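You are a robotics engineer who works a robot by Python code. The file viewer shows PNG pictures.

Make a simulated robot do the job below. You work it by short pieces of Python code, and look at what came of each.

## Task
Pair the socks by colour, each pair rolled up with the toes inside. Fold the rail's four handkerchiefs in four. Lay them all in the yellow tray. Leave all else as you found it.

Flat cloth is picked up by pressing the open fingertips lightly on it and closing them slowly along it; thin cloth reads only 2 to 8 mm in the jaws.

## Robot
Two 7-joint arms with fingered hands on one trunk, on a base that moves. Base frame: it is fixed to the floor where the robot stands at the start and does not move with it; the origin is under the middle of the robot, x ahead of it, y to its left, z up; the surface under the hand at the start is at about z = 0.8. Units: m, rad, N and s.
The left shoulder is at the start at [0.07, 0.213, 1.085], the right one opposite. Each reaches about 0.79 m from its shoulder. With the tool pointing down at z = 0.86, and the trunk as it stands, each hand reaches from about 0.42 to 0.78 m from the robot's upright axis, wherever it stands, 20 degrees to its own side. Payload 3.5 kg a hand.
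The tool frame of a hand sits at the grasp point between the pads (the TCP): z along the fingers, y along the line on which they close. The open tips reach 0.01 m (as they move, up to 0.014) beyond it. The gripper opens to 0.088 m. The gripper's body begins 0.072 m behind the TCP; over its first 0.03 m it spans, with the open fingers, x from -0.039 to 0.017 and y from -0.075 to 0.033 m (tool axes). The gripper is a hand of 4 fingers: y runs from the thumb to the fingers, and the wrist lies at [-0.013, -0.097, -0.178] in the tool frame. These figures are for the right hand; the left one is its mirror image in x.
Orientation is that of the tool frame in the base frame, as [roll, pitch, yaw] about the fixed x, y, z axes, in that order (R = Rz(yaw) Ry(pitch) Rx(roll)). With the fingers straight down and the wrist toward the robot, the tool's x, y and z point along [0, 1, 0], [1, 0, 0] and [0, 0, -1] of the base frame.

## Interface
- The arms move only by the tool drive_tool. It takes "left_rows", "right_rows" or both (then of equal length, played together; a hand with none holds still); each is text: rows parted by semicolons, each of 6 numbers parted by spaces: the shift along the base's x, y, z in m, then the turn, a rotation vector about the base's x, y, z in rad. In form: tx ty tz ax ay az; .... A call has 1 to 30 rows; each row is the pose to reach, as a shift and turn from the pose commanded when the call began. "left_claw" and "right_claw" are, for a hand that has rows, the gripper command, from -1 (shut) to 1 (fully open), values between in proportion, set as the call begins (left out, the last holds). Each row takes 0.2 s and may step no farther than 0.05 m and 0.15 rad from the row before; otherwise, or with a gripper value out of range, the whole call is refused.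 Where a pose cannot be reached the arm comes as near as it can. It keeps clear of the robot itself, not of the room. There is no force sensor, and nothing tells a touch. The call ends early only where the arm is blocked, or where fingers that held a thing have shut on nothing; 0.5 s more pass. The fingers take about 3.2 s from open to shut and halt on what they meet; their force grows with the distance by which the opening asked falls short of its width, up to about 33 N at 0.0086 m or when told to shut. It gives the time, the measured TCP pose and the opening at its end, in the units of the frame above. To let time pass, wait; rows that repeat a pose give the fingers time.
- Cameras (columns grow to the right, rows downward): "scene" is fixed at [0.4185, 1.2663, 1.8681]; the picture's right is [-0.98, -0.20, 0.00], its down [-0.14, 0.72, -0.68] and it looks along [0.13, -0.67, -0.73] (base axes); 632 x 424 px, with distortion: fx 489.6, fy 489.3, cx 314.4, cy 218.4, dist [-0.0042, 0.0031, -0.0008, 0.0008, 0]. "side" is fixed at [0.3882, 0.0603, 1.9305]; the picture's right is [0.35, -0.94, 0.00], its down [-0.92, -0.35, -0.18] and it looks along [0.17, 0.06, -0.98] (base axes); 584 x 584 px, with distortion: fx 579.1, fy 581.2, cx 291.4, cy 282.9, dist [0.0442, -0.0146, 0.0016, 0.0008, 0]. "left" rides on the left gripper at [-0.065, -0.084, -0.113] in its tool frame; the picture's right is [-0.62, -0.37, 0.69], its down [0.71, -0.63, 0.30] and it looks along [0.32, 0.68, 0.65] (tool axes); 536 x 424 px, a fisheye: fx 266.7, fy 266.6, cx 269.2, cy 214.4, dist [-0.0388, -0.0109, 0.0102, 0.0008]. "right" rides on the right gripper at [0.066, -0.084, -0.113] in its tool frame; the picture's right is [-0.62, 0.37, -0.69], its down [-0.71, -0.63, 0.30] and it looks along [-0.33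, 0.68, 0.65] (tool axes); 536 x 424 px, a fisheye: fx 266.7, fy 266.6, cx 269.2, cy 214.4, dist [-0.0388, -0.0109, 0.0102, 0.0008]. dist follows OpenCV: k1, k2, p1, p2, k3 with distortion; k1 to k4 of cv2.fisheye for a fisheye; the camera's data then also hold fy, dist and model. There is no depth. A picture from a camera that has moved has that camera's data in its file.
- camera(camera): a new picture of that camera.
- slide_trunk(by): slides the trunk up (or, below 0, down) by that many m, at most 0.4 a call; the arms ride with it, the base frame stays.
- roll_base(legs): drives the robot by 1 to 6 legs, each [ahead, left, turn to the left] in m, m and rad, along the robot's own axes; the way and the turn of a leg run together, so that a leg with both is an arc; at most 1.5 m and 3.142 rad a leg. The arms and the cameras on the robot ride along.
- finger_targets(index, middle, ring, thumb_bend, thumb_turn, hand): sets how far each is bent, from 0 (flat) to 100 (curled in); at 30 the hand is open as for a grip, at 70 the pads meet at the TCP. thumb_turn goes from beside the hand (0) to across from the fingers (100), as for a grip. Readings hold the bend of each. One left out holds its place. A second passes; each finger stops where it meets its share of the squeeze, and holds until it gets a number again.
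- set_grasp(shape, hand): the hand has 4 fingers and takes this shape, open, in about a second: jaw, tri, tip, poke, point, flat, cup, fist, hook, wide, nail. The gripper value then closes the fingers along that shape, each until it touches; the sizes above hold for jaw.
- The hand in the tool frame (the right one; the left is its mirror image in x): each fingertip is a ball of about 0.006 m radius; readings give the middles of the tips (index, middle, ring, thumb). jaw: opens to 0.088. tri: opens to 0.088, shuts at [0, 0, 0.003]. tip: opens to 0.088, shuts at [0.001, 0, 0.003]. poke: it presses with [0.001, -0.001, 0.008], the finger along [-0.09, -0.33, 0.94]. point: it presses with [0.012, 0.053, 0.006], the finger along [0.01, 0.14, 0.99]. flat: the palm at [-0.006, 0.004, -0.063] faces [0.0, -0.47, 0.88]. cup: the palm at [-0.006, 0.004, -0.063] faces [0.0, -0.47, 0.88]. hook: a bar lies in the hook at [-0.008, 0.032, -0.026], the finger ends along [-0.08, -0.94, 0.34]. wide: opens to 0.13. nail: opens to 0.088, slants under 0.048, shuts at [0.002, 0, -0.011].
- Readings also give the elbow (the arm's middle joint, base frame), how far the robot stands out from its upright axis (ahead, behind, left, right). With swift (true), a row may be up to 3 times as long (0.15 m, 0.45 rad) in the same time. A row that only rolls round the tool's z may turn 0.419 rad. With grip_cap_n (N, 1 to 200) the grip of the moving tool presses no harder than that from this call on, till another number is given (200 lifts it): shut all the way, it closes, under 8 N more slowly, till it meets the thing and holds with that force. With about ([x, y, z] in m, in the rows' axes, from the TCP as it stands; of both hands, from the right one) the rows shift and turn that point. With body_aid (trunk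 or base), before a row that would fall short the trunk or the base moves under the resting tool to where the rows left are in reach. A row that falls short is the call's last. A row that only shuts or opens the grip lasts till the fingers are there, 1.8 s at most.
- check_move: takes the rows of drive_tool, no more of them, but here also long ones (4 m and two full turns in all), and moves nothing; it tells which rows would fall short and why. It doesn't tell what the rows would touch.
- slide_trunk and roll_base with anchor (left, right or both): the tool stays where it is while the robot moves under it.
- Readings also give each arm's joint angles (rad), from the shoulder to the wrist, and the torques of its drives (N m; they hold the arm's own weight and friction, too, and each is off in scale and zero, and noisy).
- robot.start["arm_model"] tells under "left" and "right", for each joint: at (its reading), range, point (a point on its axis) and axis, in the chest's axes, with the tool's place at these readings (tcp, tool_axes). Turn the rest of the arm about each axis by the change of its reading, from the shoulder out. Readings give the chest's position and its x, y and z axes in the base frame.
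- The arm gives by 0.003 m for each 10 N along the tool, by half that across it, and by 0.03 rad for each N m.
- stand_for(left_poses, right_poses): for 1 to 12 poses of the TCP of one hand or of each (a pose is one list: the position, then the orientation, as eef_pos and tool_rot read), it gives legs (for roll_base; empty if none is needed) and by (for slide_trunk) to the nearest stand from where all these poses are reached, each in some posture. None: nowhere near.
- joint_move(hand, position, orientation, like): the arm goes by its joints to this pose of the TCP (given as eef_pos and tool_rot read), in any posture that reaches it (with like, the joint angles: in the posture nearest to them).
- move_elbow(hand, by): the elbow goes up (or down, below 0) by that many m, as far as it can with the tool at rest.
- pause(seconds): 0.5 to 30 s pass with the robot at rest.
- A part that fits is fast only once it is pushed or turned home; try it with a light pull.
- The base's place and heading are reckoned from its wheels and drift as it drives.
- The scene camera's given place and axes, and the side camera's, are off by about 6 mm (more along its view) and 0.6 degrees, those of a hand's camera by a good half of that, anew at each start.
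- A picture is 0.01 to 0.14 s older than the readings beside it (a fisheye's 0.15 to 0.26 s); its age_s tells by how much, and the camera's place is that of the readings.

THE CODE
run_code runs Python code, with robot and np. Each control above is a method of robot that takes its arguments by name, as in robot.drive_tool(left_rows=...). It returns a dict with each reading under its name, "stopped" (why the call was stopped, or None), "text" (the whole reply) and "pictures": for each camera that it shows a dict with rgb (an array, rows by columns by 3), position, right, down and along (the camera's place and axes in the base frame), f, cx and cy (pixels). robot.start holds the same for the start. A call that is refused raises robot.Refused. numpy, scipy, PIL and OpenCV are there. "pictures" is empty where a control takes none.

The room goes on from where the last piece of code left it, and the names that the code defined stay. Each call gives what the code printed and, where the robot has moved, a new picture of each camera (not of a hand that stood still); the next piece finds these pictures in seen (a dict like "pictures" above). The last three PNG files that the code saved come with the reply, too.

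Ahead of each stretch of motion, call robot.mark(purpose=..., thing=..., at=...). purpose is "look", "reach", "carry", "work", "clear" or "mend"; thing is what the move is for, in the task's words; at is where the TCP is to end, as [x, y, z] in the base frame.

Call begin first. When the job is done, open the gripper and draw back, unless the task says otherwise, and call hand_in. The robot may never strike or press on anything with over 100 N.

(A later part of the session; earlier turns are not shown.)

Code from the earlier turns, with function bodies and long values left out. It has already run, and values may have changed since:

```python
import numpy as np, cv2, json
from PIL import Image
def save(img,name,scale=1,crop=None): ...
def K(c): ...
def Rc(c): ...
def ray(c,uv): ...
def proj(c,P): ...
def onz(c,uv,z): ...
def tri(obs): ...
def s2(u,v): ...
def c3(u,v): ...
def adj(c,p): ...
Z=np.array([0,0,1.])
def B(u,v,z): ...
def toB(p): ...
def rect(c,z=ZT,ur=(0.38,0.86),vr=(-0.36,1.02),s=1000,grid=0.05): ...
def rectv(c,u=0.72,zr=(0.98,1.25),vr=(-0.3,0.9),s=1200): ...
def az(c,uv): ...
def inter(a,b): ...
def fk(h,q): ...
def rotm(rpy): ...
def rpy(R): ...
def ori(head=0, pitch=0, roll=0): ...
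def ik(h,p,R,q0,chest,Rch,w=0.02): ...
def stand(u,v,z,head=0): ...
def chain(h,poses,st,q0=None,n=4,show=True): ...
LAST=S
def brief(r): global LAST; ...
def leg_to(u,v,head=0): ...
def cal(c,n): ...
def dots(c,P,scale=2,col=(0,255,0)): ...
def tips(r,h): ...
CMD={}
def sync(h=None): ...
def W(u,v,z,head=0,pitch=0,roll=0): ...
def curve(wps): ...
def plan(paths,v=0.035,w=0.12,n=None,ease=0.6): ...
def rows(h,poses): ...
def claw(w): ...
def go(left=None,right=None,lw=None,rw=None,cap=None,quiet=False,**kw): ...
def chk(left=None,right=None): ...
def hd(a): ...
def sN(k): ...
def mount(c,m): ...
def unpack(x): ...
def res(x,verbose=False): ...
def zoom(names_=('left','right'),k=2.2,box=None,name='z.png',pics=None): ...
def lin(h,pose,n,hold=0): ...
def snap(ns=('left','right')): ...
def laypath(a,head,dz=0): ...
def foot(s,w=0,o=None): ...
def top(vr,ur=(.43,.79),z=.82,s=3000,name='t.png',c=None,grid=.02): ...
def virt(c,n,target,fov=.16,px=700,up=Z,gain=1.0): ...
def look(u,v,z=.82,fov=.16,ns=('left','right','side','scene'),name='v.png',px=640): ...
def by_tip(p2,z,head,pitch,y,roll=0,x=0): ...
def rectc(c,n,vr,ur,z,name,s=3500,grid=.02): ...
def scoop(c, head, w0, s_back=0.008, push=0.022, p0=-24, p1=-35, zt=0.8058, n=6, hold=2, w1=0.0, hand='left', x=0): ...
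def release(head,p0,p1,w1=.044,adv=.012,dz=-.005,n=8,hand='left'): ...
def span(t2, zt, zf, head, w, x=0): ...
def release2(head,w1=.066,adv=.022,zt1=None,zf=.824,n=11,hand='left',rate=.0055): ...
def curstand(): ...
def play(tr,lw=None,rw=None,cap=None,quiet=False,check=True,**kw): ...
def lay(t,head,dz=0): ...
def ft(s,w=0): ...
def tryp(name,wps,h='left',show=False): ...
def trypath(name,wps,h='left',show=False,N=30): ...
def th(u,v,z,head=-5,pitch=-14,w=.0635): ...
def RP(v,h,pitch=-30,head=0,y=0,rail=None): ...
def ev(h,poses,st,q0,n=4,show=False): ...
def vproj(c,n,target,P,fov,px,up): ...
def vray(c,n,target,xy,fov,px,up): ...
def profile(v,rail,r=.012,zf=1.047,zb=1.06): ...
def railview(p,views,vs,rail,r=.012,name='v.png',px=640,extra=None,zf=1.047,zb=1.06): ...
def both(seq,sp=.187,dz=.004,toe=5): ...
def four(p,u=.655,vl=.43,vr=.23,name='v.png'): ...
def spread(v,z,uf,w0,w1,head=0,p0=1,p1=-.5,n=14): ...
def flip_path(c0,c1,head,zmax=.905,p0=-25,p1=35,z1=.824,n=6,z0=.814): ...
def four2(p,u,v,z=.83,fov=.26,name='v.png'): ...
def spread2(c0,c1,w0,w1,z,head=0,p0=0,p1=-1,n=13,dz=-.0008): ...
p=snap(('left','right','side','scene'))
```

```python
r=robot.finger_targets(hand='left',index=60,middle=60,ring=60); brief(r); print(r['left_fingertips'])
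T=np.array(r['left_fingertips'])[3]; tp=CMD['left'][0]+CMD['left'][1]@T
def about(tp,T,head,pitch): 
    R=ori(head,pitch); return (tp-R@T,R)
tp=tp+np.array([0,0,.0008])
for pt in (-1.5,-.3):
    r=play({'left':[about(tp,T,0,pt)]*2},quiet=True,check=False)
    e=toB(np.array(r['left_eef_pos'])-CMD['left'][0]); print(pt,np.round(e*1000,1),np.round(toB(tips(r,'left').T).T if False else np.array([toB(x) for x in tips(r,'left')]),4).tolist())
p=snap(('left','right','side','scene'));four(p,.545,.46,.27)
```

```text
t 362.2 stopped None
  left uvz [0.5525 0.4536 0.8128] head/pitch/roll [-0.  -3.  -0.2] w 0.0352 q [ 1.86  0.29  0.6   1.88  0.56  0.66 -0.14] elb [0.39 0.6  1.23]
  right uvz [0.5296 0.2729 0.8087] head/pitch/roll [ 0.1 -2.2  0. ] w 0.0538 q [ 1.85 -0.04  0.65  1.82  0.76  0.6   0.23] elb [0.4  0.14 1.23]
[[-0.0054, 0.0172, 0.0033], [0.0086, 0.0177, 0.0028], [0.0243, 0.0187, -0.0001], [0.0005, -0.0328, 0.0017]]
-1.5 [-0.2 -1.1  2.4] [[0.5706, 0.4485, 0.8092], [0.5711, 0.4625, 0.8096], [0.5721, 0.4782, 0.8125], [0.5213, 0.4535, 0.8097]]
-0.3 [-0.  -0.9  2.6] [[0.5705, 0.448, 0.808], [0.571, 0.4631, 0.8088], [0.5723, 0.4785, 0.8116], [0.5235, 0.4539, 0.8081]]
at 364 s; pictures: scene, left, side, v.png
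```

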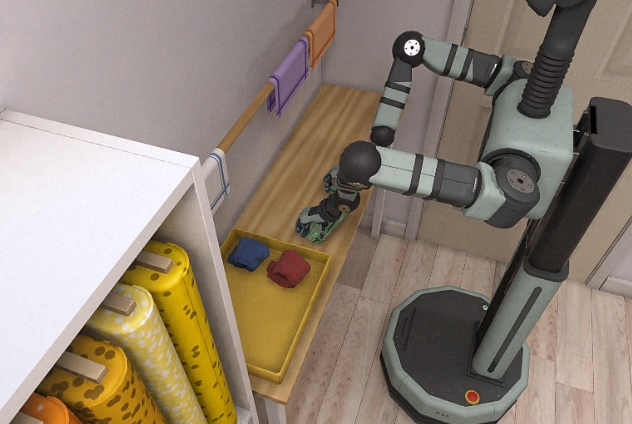

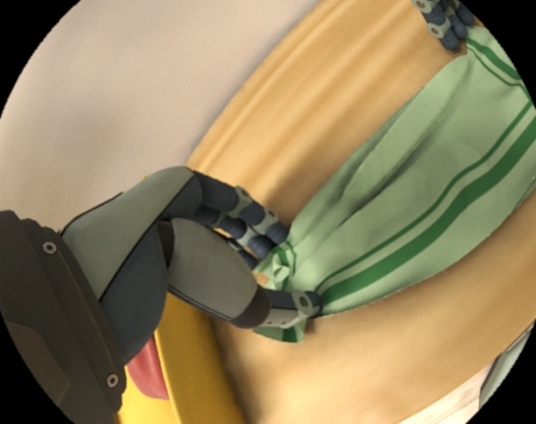

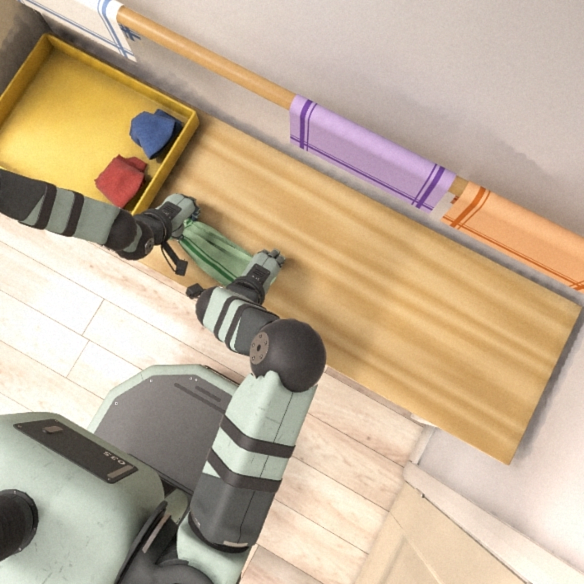

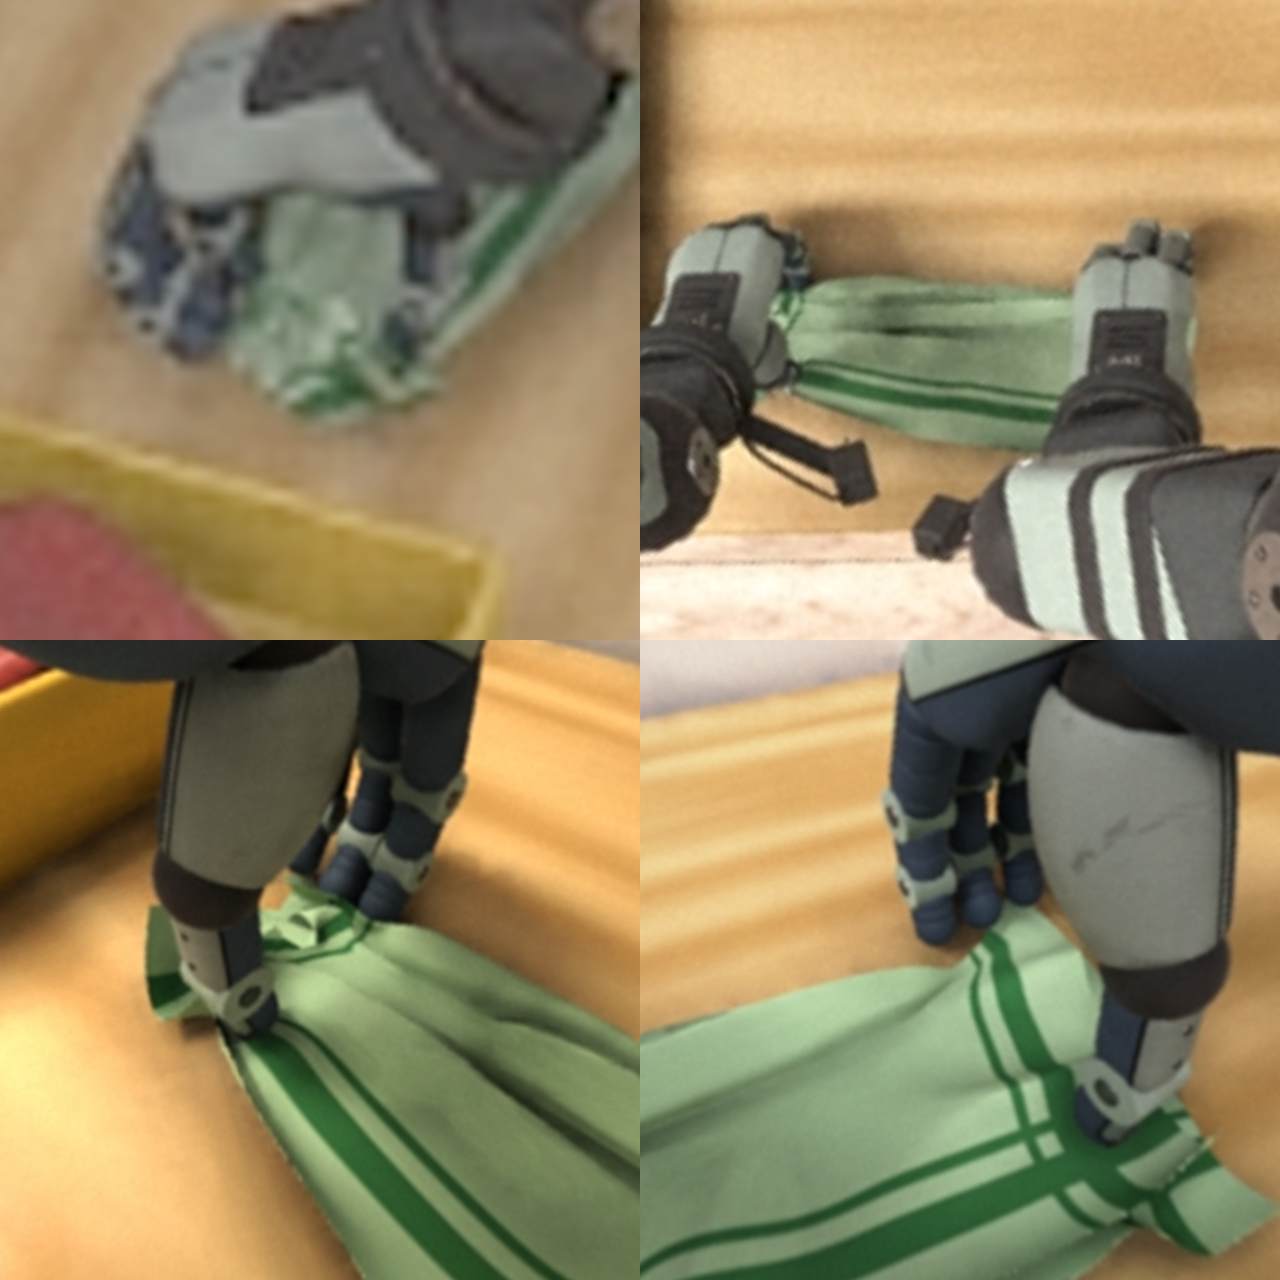

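```python
def presser(u,v,z,head,pitch): return by_tip((u,v),z,head,pitch,-.0065)
L=[W(.552,.455,.84,0,-3),presser(.575,.475,.85,-50,-12),presser(.57,.47,.84,-90,-18)]
Rr=[W(.53,.275,.84,3,-4),presser(.505,.37,.85,25,-15),presser(.50,.43,.84,35,-22)]
robot.mark(purpose='mend',thing='green handkerchief',at=L[-1][0].tolist())
r=play({'left':lin('left',L[0],3),'right':lin('right',Rr[0],3)},quiet=True)
r=go(left=L[1:],right=Rr[1:],lw=0,rw=0,cap=10,v=.02,w=.13)
p=snap(('left','right','side','scene'));four2(p,.53,.44,.81,.16)
rectc(p['left'],'left',(0.38,0.52),(.47,.61),.808,'a.png',6000)
rectc(p['right'],'right',(0.38,0.52),(.47,.61),.808,'b.png',6000)
```

```text
t 369.0 stopped None
  left uvz [0.5698 0.465  0.8447] head/pitch/roll [-90.3 -18.1  -0.2] w 0.0 q [ 1.68  0.5   0.39  1.17 -0.65 -0.81 -1.53] elb [0.38 0.66 1.18]
  right uvz [0.504  0.4325 0.845 ] head/pitch/roll [ 34.8 -21.9   0.1] w 0.0 q [ 1.83 -0.18  0.65  1.83  0.18  0.94 -0.47] elb [0.39 0.18 1.23]
  lag left [-0.2  0.3 -0.2] mm [-0.1  0.2 -0.3] tips [ 2.4  4.   0.9  3.1  2.2 -0.3 -5.8  2.6] bend [70.0, 71.0, 71.0, 70.0, 100.0]
  lag right [-0.  -0.3 -0.2] mm [ 0.   0.1 -0.2] tips [ 2.2  2.9  1.4  3.1  2.3 -0.2 -6.3  2.7] bend [70.0, 71.0, 71.0, 70.0, 100.0]
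at 369 s; pictures: scene, right, left, side, v.png, a.png, b.png
```

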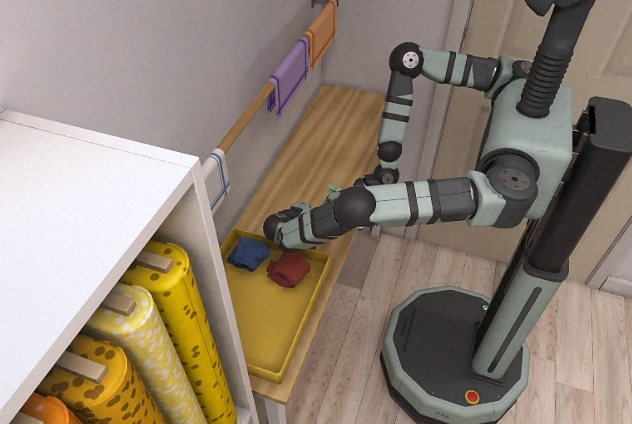

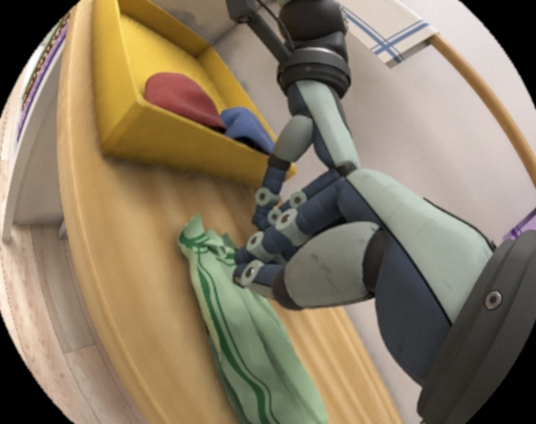

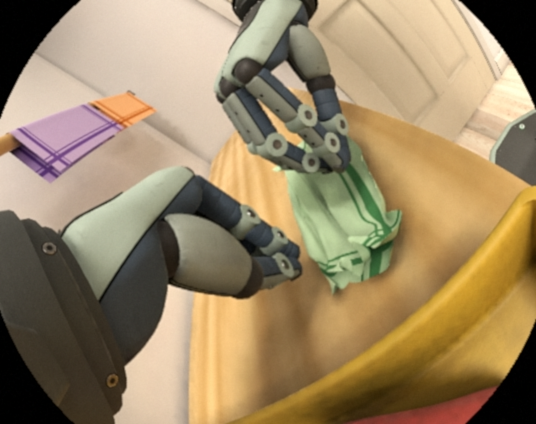

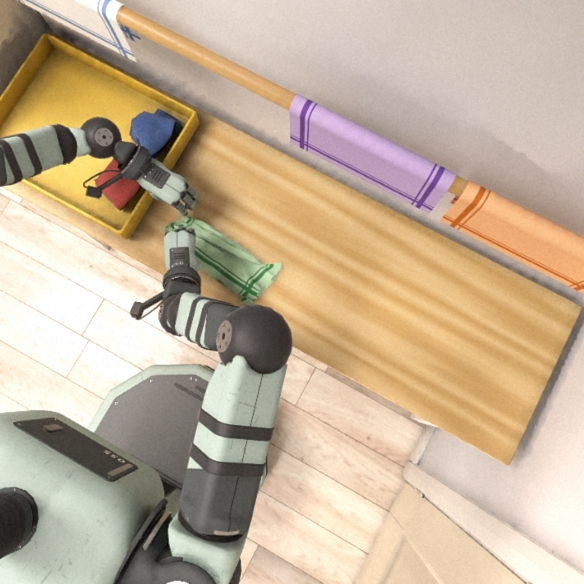

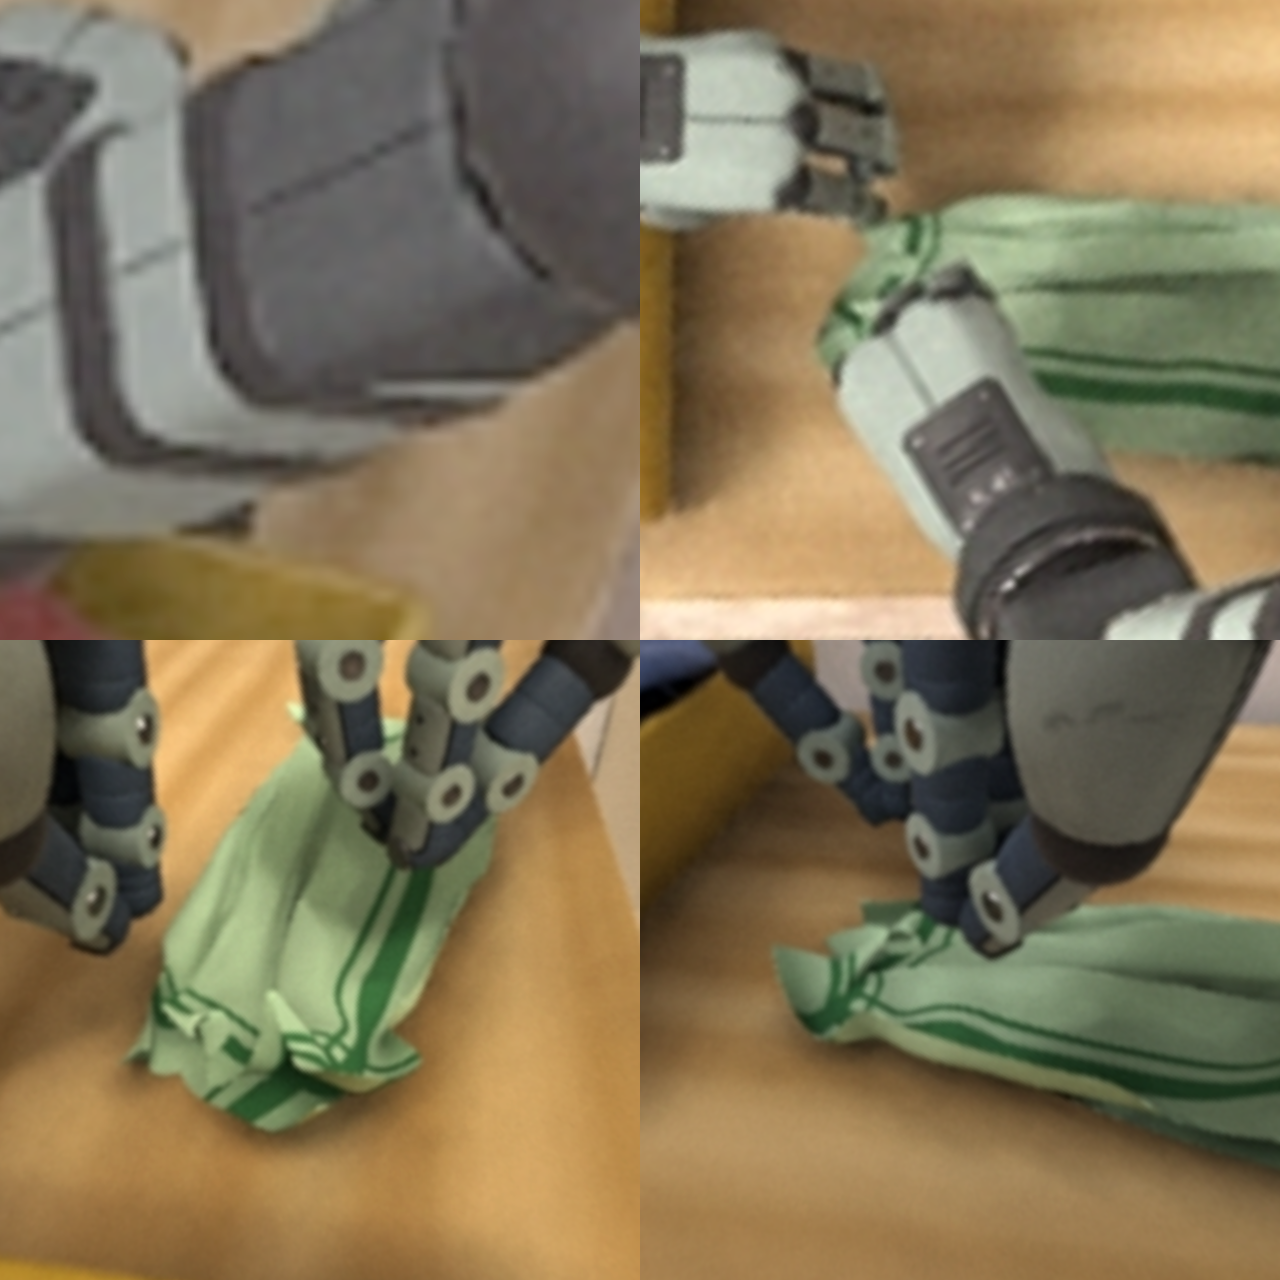

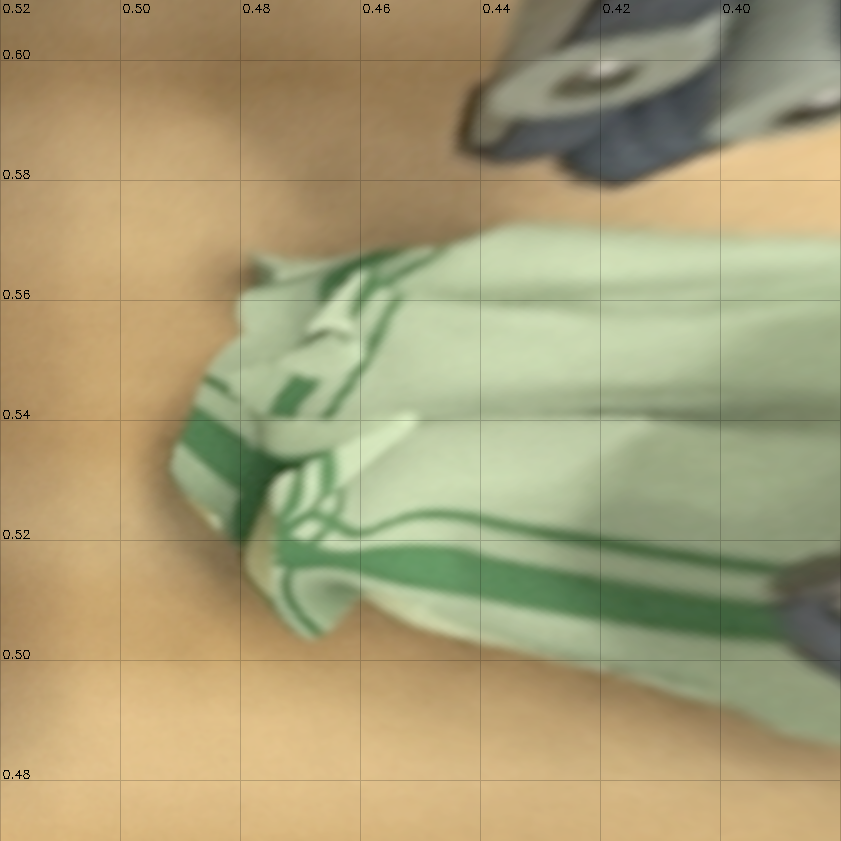

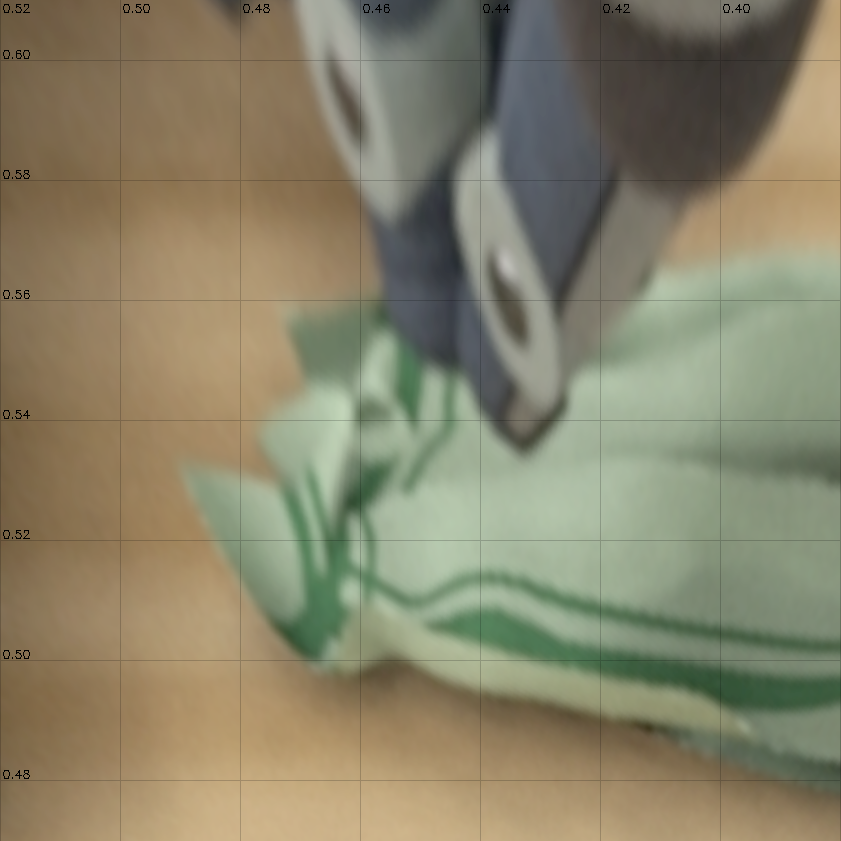

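```python
import inspect
p=snap(('left','right','side','scene'))
four2(p,.53,.42,.81,.30)
top((.15,.62),(.43,.70),z=.805,s=2400,name='t.png',c=p['side'])
Image.fromarray(p['scene']['rgb']).resize((1264,848),Image.BICUBIC).save('s.png')
for h in ('left','right'): print(h,toB(CMD[h][0]))
```

```text
left [0.57   0.4647 0.8449]
right [0.504  0.4328 0.8452]
at 372 s; pictures: v.png, t.png, s.png
```

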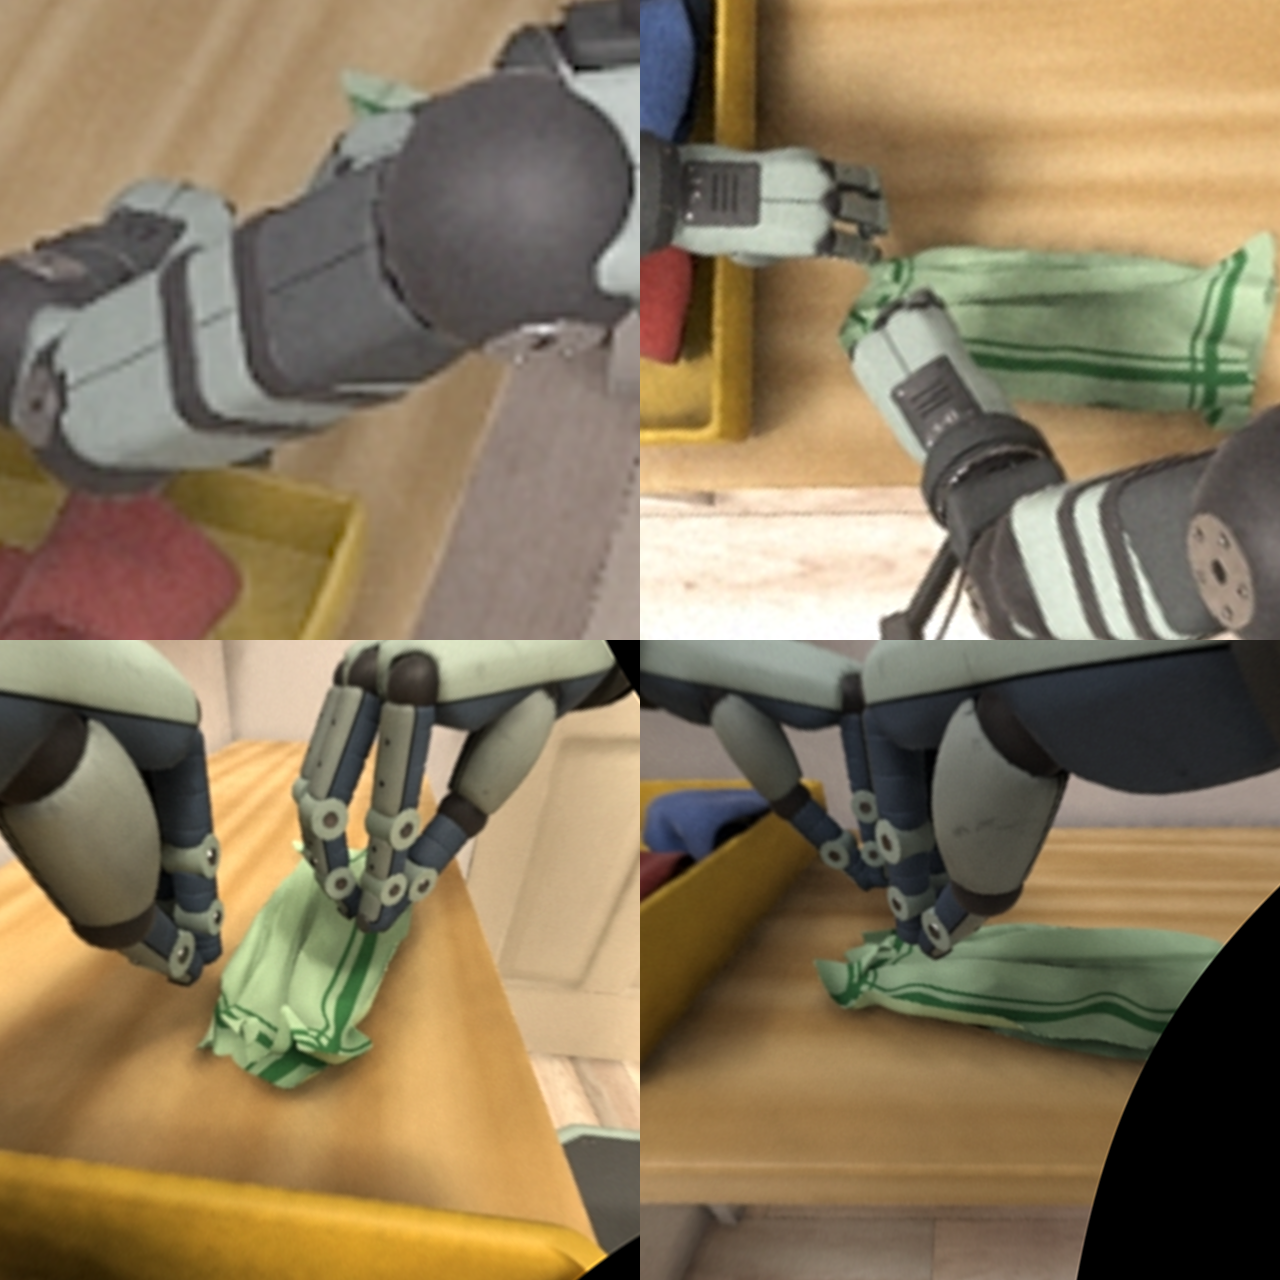

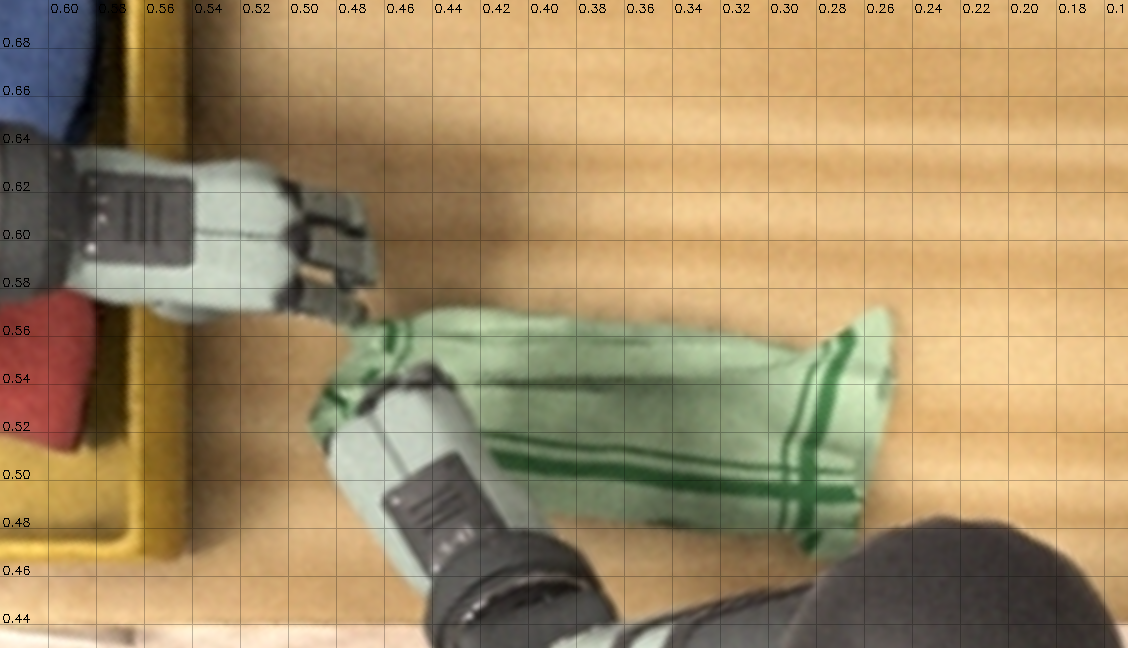

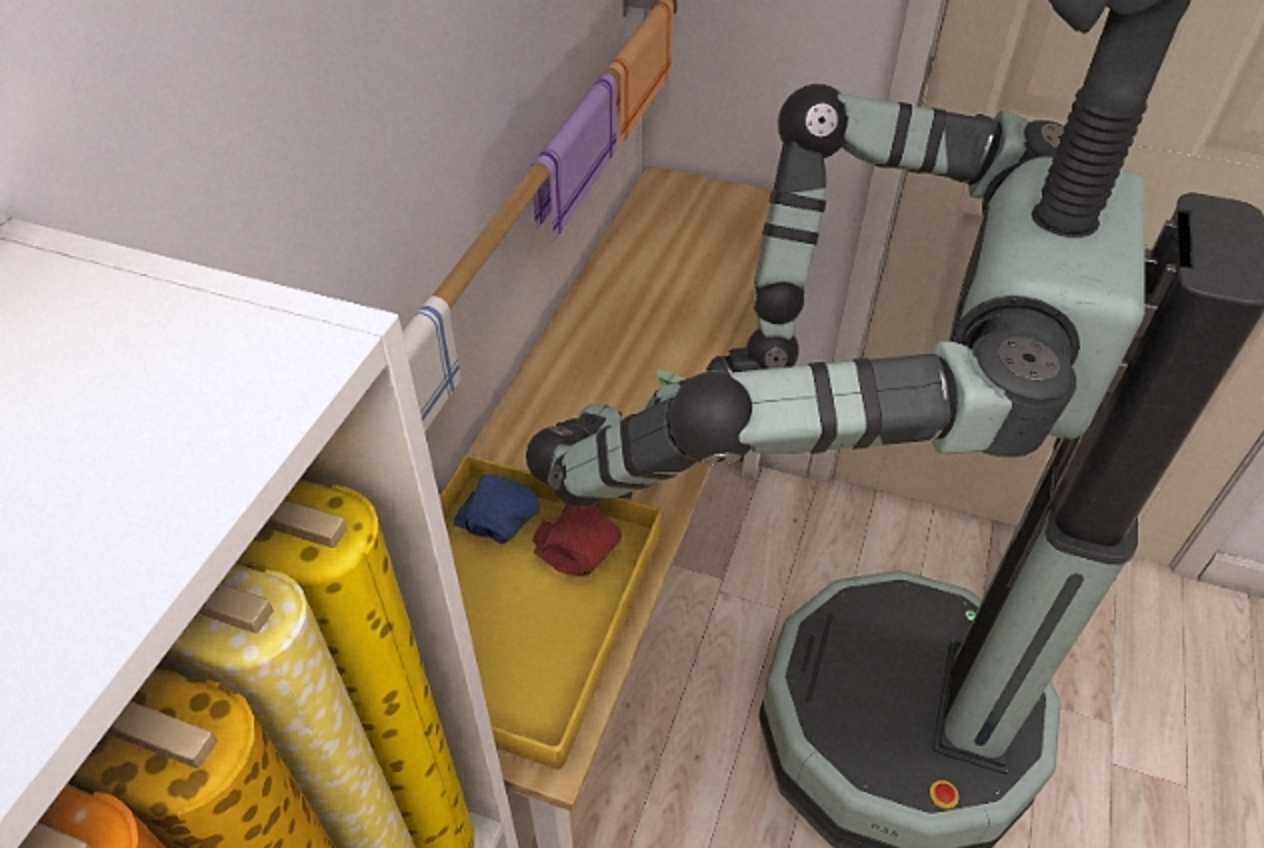

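```python
a=virt(p['left'],'left',B(.53,.455,.81),.13,800,up=Z,gain=.9)
b=virt(p['right'],'right',B(.53,.455,.81),.13,800,up=Z,gain=.9)
Image.fromarray(np.hstack([a,b])).save('v.png')
rectc(p['left'],'left',(.30,.52),(.46,.60),.806,'t.png',s=5000)
rectc(p['right'],'right',(.30,.52),(.46,.60),.806,'s.png',s=5000)
print(toB(p['left']['position']),toB(p['right']['position']))
```

```text
[0.506  0.5807 0.9261] [0.368  0.4174 0.9181]
at 372 s; pictures: v.png, t.png, s.png
```

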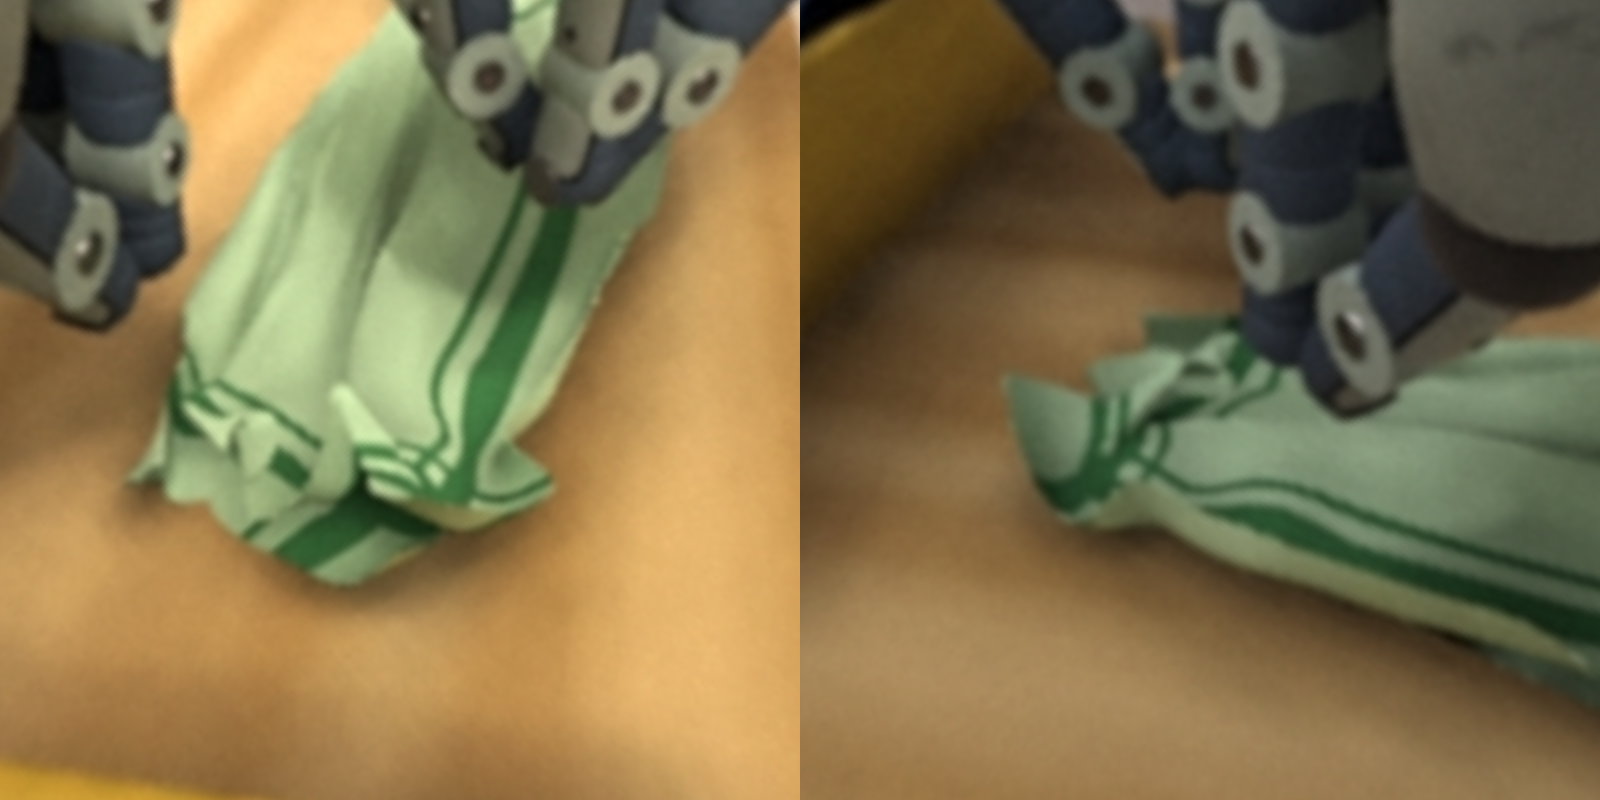

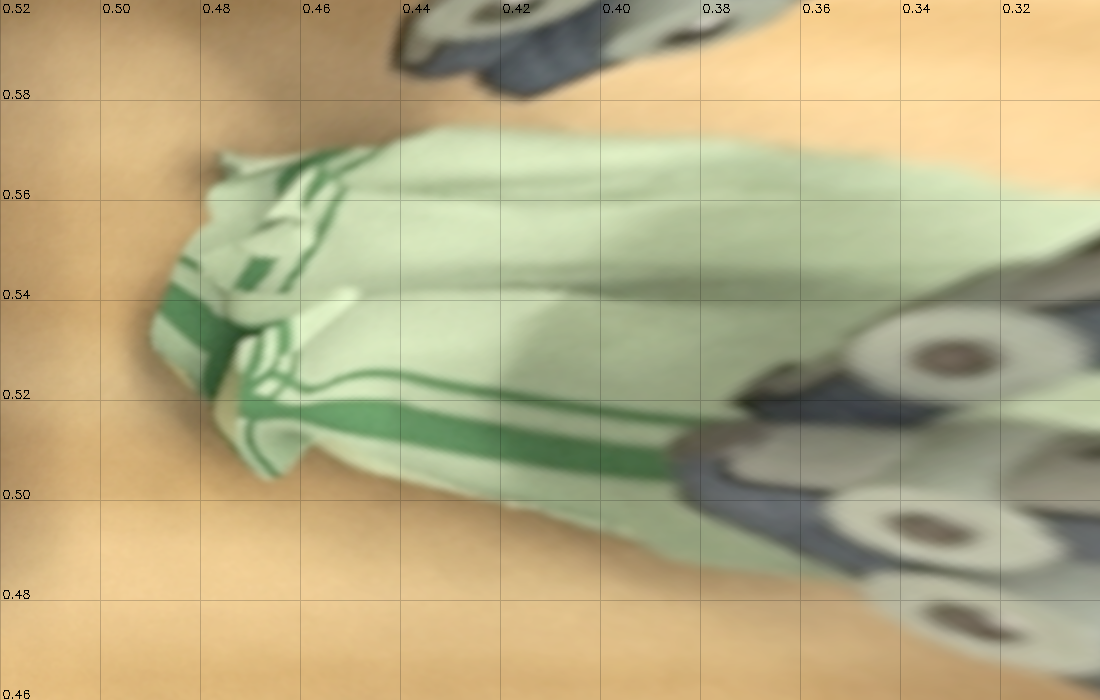

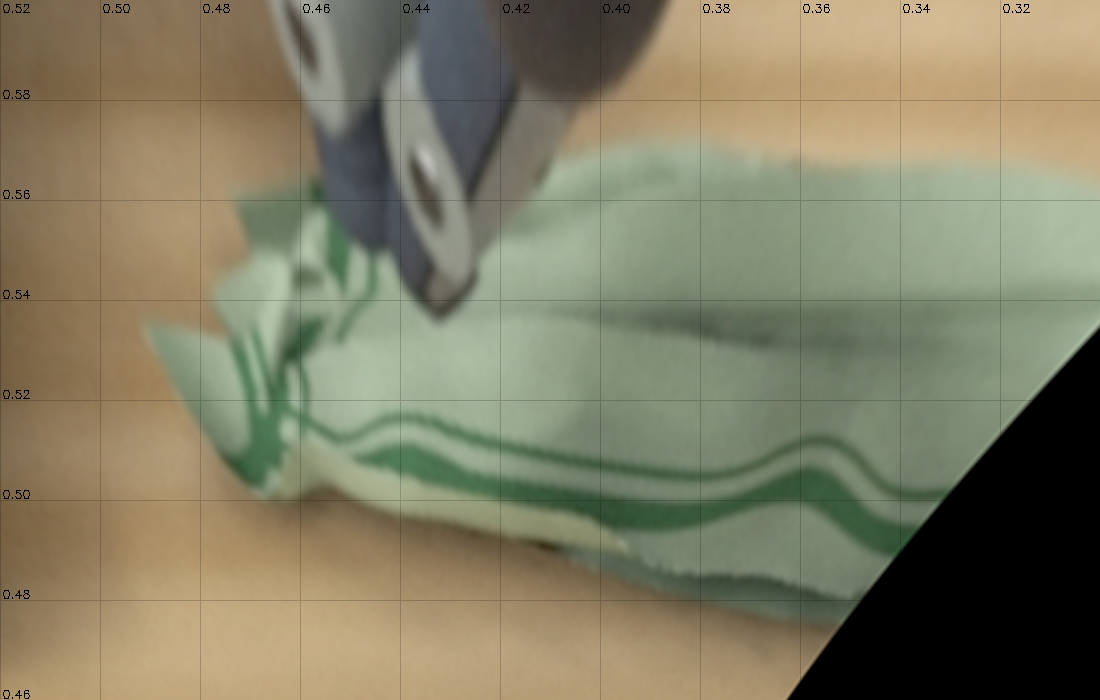

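```python
Lp=presser(.560,.452,.808,-90,-18); Rp=presser(.511,.443,.8065,35,-22)
robot.mark(purpose='mend',thing='green handkerchief',at=Lp[0].tolist())
r=go(left=[presser(.561,.454,.822,-90,-18),Lp],right=[presser(.510,.442,.822,35,-22),Rp],cap=10)
for h in ('left','right'): print(h,np.round(toB(tips(r,h)),4), np.round(toB(np.array(r[h+'_eef_pos'])-CMD[h][0]),4))
p=snap(('left','right','side','scene'))
a=virt(p['left'],'left',B(.53,.455,.81),.15,800,up=Z,gain=.9)
b=virt(p['right'],'right',B(.53,.455,.81),.15,800,up=Z,gain=.9)
Image.fromarray(np.hstack([a,b])).save('v.png')
```

```text
t 372.8 stopped None
  left uvz [0.5597 0.4468 0.8128] head/pitch/roll [-90.2 -18.1  -0.3] w 0.0 q [ 1.6   0.45  0.4   1.15 -0.65 -0.74 -1.56] elb [0.38 0.65 1.16]
  right uvz [0.5154 0.4454 0.8114] head/pitch/roll [ 34.8 -21.9   0.1] w 0.0 q [ 1.7  -0.21  0.61  1.68  0.1   0.91 -0.57] elb [0.4  0.18 1.19]
  lag left [-0.3  0.1 -0.1] mm [-0.1  0.3 -0.2] tips [ 1.1  2.7 -0.5  3.2 -1.1 -0.2 -4.   2.8] bend [71.0, 72.0, 72.0, 71.0, 100.0]
  lag right [ 0.4 -0.5 -0.3] mm [ 0.   0.1 -0.2] tips [-1.   1.8 -1.4  3.3 -0.1  0.  -5.8  1.7] bend [71.0, 72.0, 72.0, 69.0, 100.0]
left [[0.5529 0.445  0.8106]
 [0.5679 0.4463 0.8096]
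 [0.5833 0.4478 0.8125]
 [0.5608 0.4497 0.8089]] [-0.0003  0.0001 -0.0001]
right [[0.5117 0.4502 0.8094]
 [0.5208 0.4375 0.8078]
 [0.5282 0.4268 0.8113]
 [0.5122 0.4416 0.8077]] [ 0.0004 -0.0005 -0.0003]
at 373 s; pictures: scene, right, left, side, v.png
```

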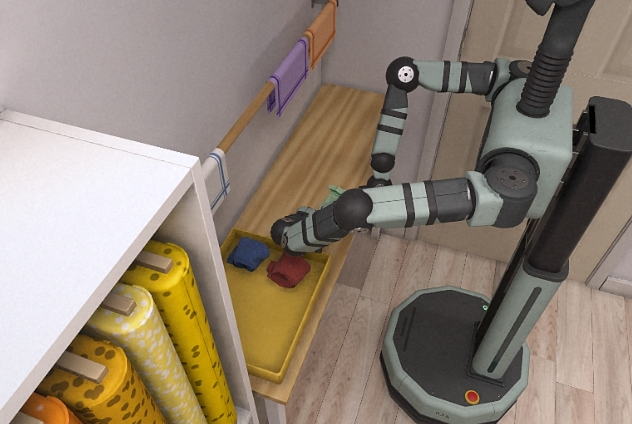

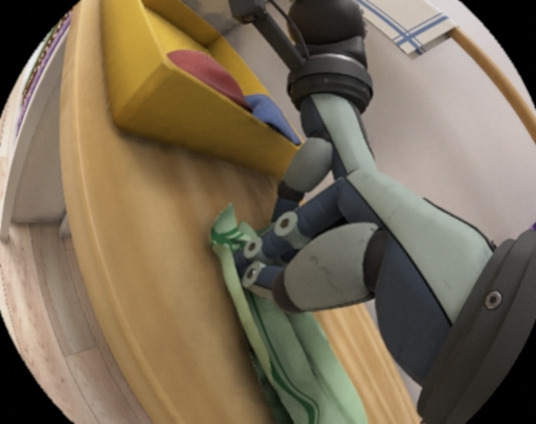

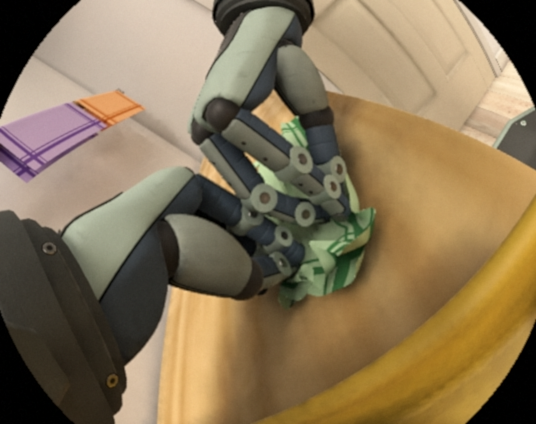

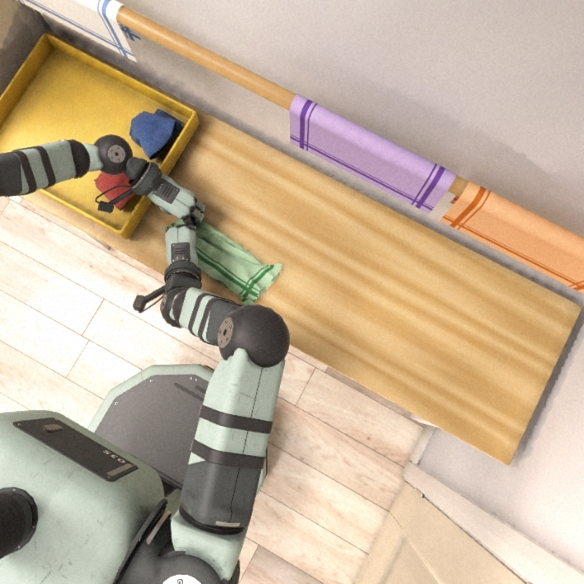

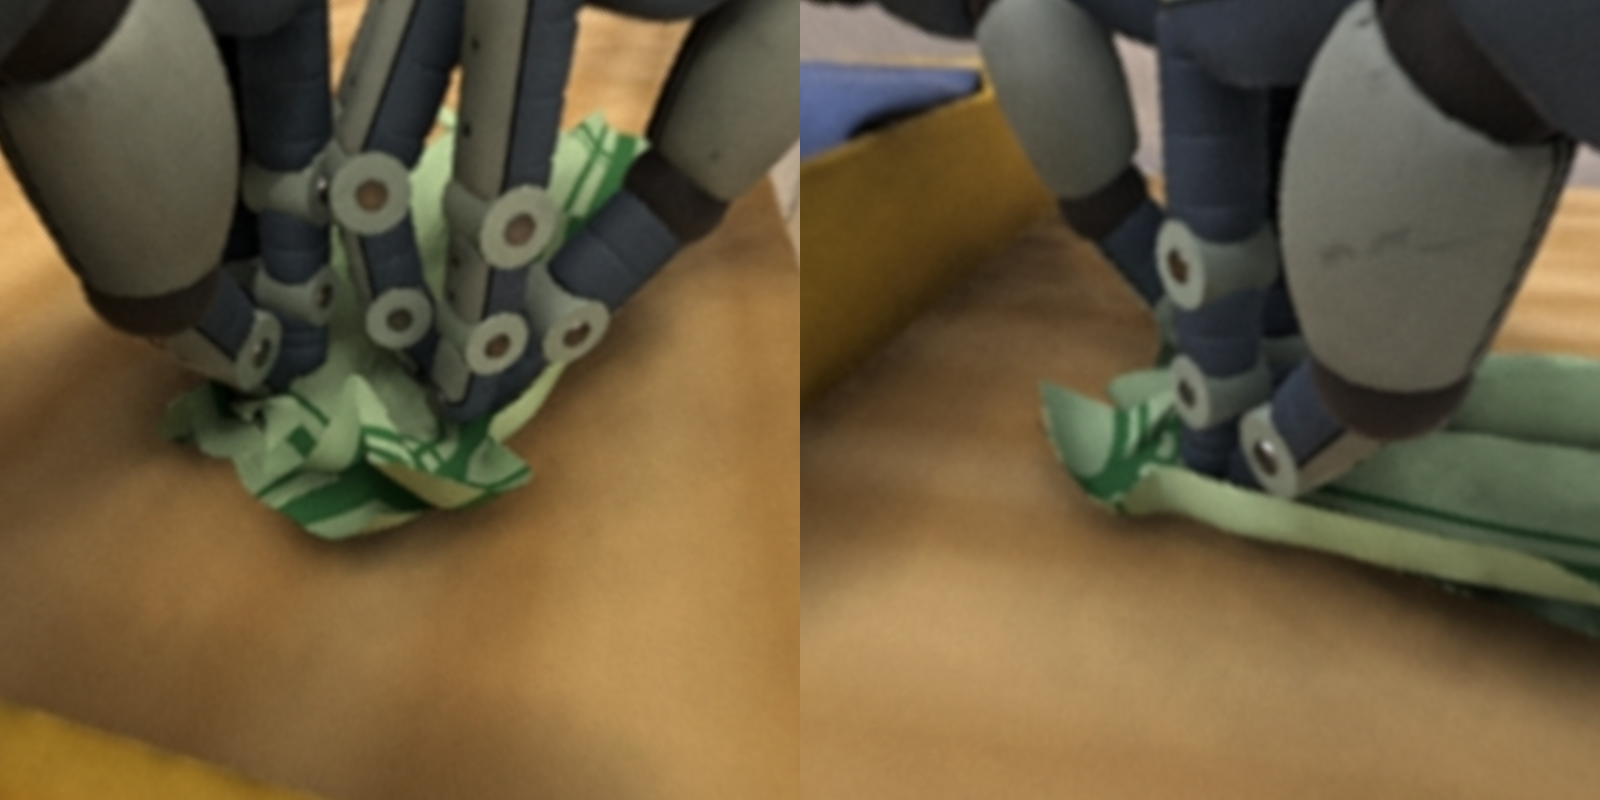

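```python
Lp=presser(.560,.452,.8035,-90,-18); Rp=presser(.511,.443,.8035,35,-22)
r=play({'left':lin('left',Lp,1,1),'right':lin('right',Rp,1,1)},cap=10)
Lq=presser(.574,.452,.8035,-90,-18); Rq=presser(.497,.443,.8035,35,-22)
r=play({'left':lin('left',Lq,4),'right':lin('right',Rq,4)},cap=10)
for h in ('left','right'): print(h,np.round(toB(tips(r,h)),4), np.round(toB(np.array(r[h+'_eef_pos'])-CMD[h][0]),4))
p=snap(('left','right','side','scene'))
a=virt(p['left'],'left',B(.53,.455,.81),.15,800,up=Z,gain=.9)
b=virt(p['right'],'right',B(.53,.455,.81),.15,800,up=Z,gain=.9)
Image.fromarray(np.hstack([a,b])).save('v.png')
top((.15,.62),(.43,.70),z=.805,s=2400,name='t.png',c=p['side']);
```

```text
t 375.8 stopped None
  left uvz [0.5601 0.4462 0.8115] head/pitch/roll [-90.2 -18.2   0. ] w 0.0 q [ 1.59  0.45  0.4   1.14 -0.66 -0.74 -1.56] elb [0.38 0.65 1.15]
  right uvz [0.5148 0.4449 0.8087] head/pitch/roll [ 34.8 -21.9   0. ] w 0.0 q [ 1.7  -0.21  0.6   1.67  0.09  0.91 -0.57] elb [0.4  0.19 1.19]
  lag left [ 0.1 -0.6  3.1] mm [-0.2  0.  -0.2] tips [-3.1  0.9  1.7  4.5 -1.8  0.3 -0.3  0.9] bend [72.0, 71.0, 72.0, 70.0, 100.0]
  lag right [-0.3 -0.9 -0. ] mm [-0.   0.1 -0.2] tips [ 0.9  3.3  0.7  4.1 -1.6  0.6 -2.8  3.1] bend [71.0, 71.0, 72.0, 70.0, 100.0]
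t 377.0 stopped None
  left uvz [0.5741 0.4459 0.8115] head/pitch/roll [-90.2 -18.3   0. ] w 0.0 q [ 1.54  0.44  0.45  1.04 -0.65 -0.8  -1.52] elb [0.38 0.65 1.14]
  right uvz [0.5006 0.4451 0.8087] head/pitch/roll [ 34.8 -21.9   0.1] w 0.0 q [ 1.69 -0.21  0.62  1.72  0.12  0.96 -0.56] elb [0.39 0.19 1.19]
  lag left [ 0.1 -0.8  3.1] mm [-0.3  0.  -0.2] tips [-3.1  0.9  1.7  4.5 -1.8  0.3 -0.3  0.9] bend [72.0, 71.0, 72.0, 70.0, 100.0]
  lag right [-0.4 -0.7 -0. ] mm [ 0.   0.1 -0.2] tips [ 0.9  3.3  0.7  4.1 -1.6  0.6 -2.8  3.1] bend [71.0, 71.0, 72.0, 70.0, 100.0]
left [[0.5711 0.4486 0.8097]
 [0.5839 0.4429 0.8078]
 [0.5977 0.4475 0.8106]
 [0.578  0.4459 0.8106]] [ 0.0001 -0.0008  0.0031]
right [[0.4997 0.45   0.806 ]
 [0.5079 0.4384 0.8051]
 [0.5127 0.4254 0.8075]
 [0.5003 0.443  0.8048]] [-0.0004 -0.0007 -0.    ]
at 377 s; pictures: scene, right, left, side, v.png, t.png
```

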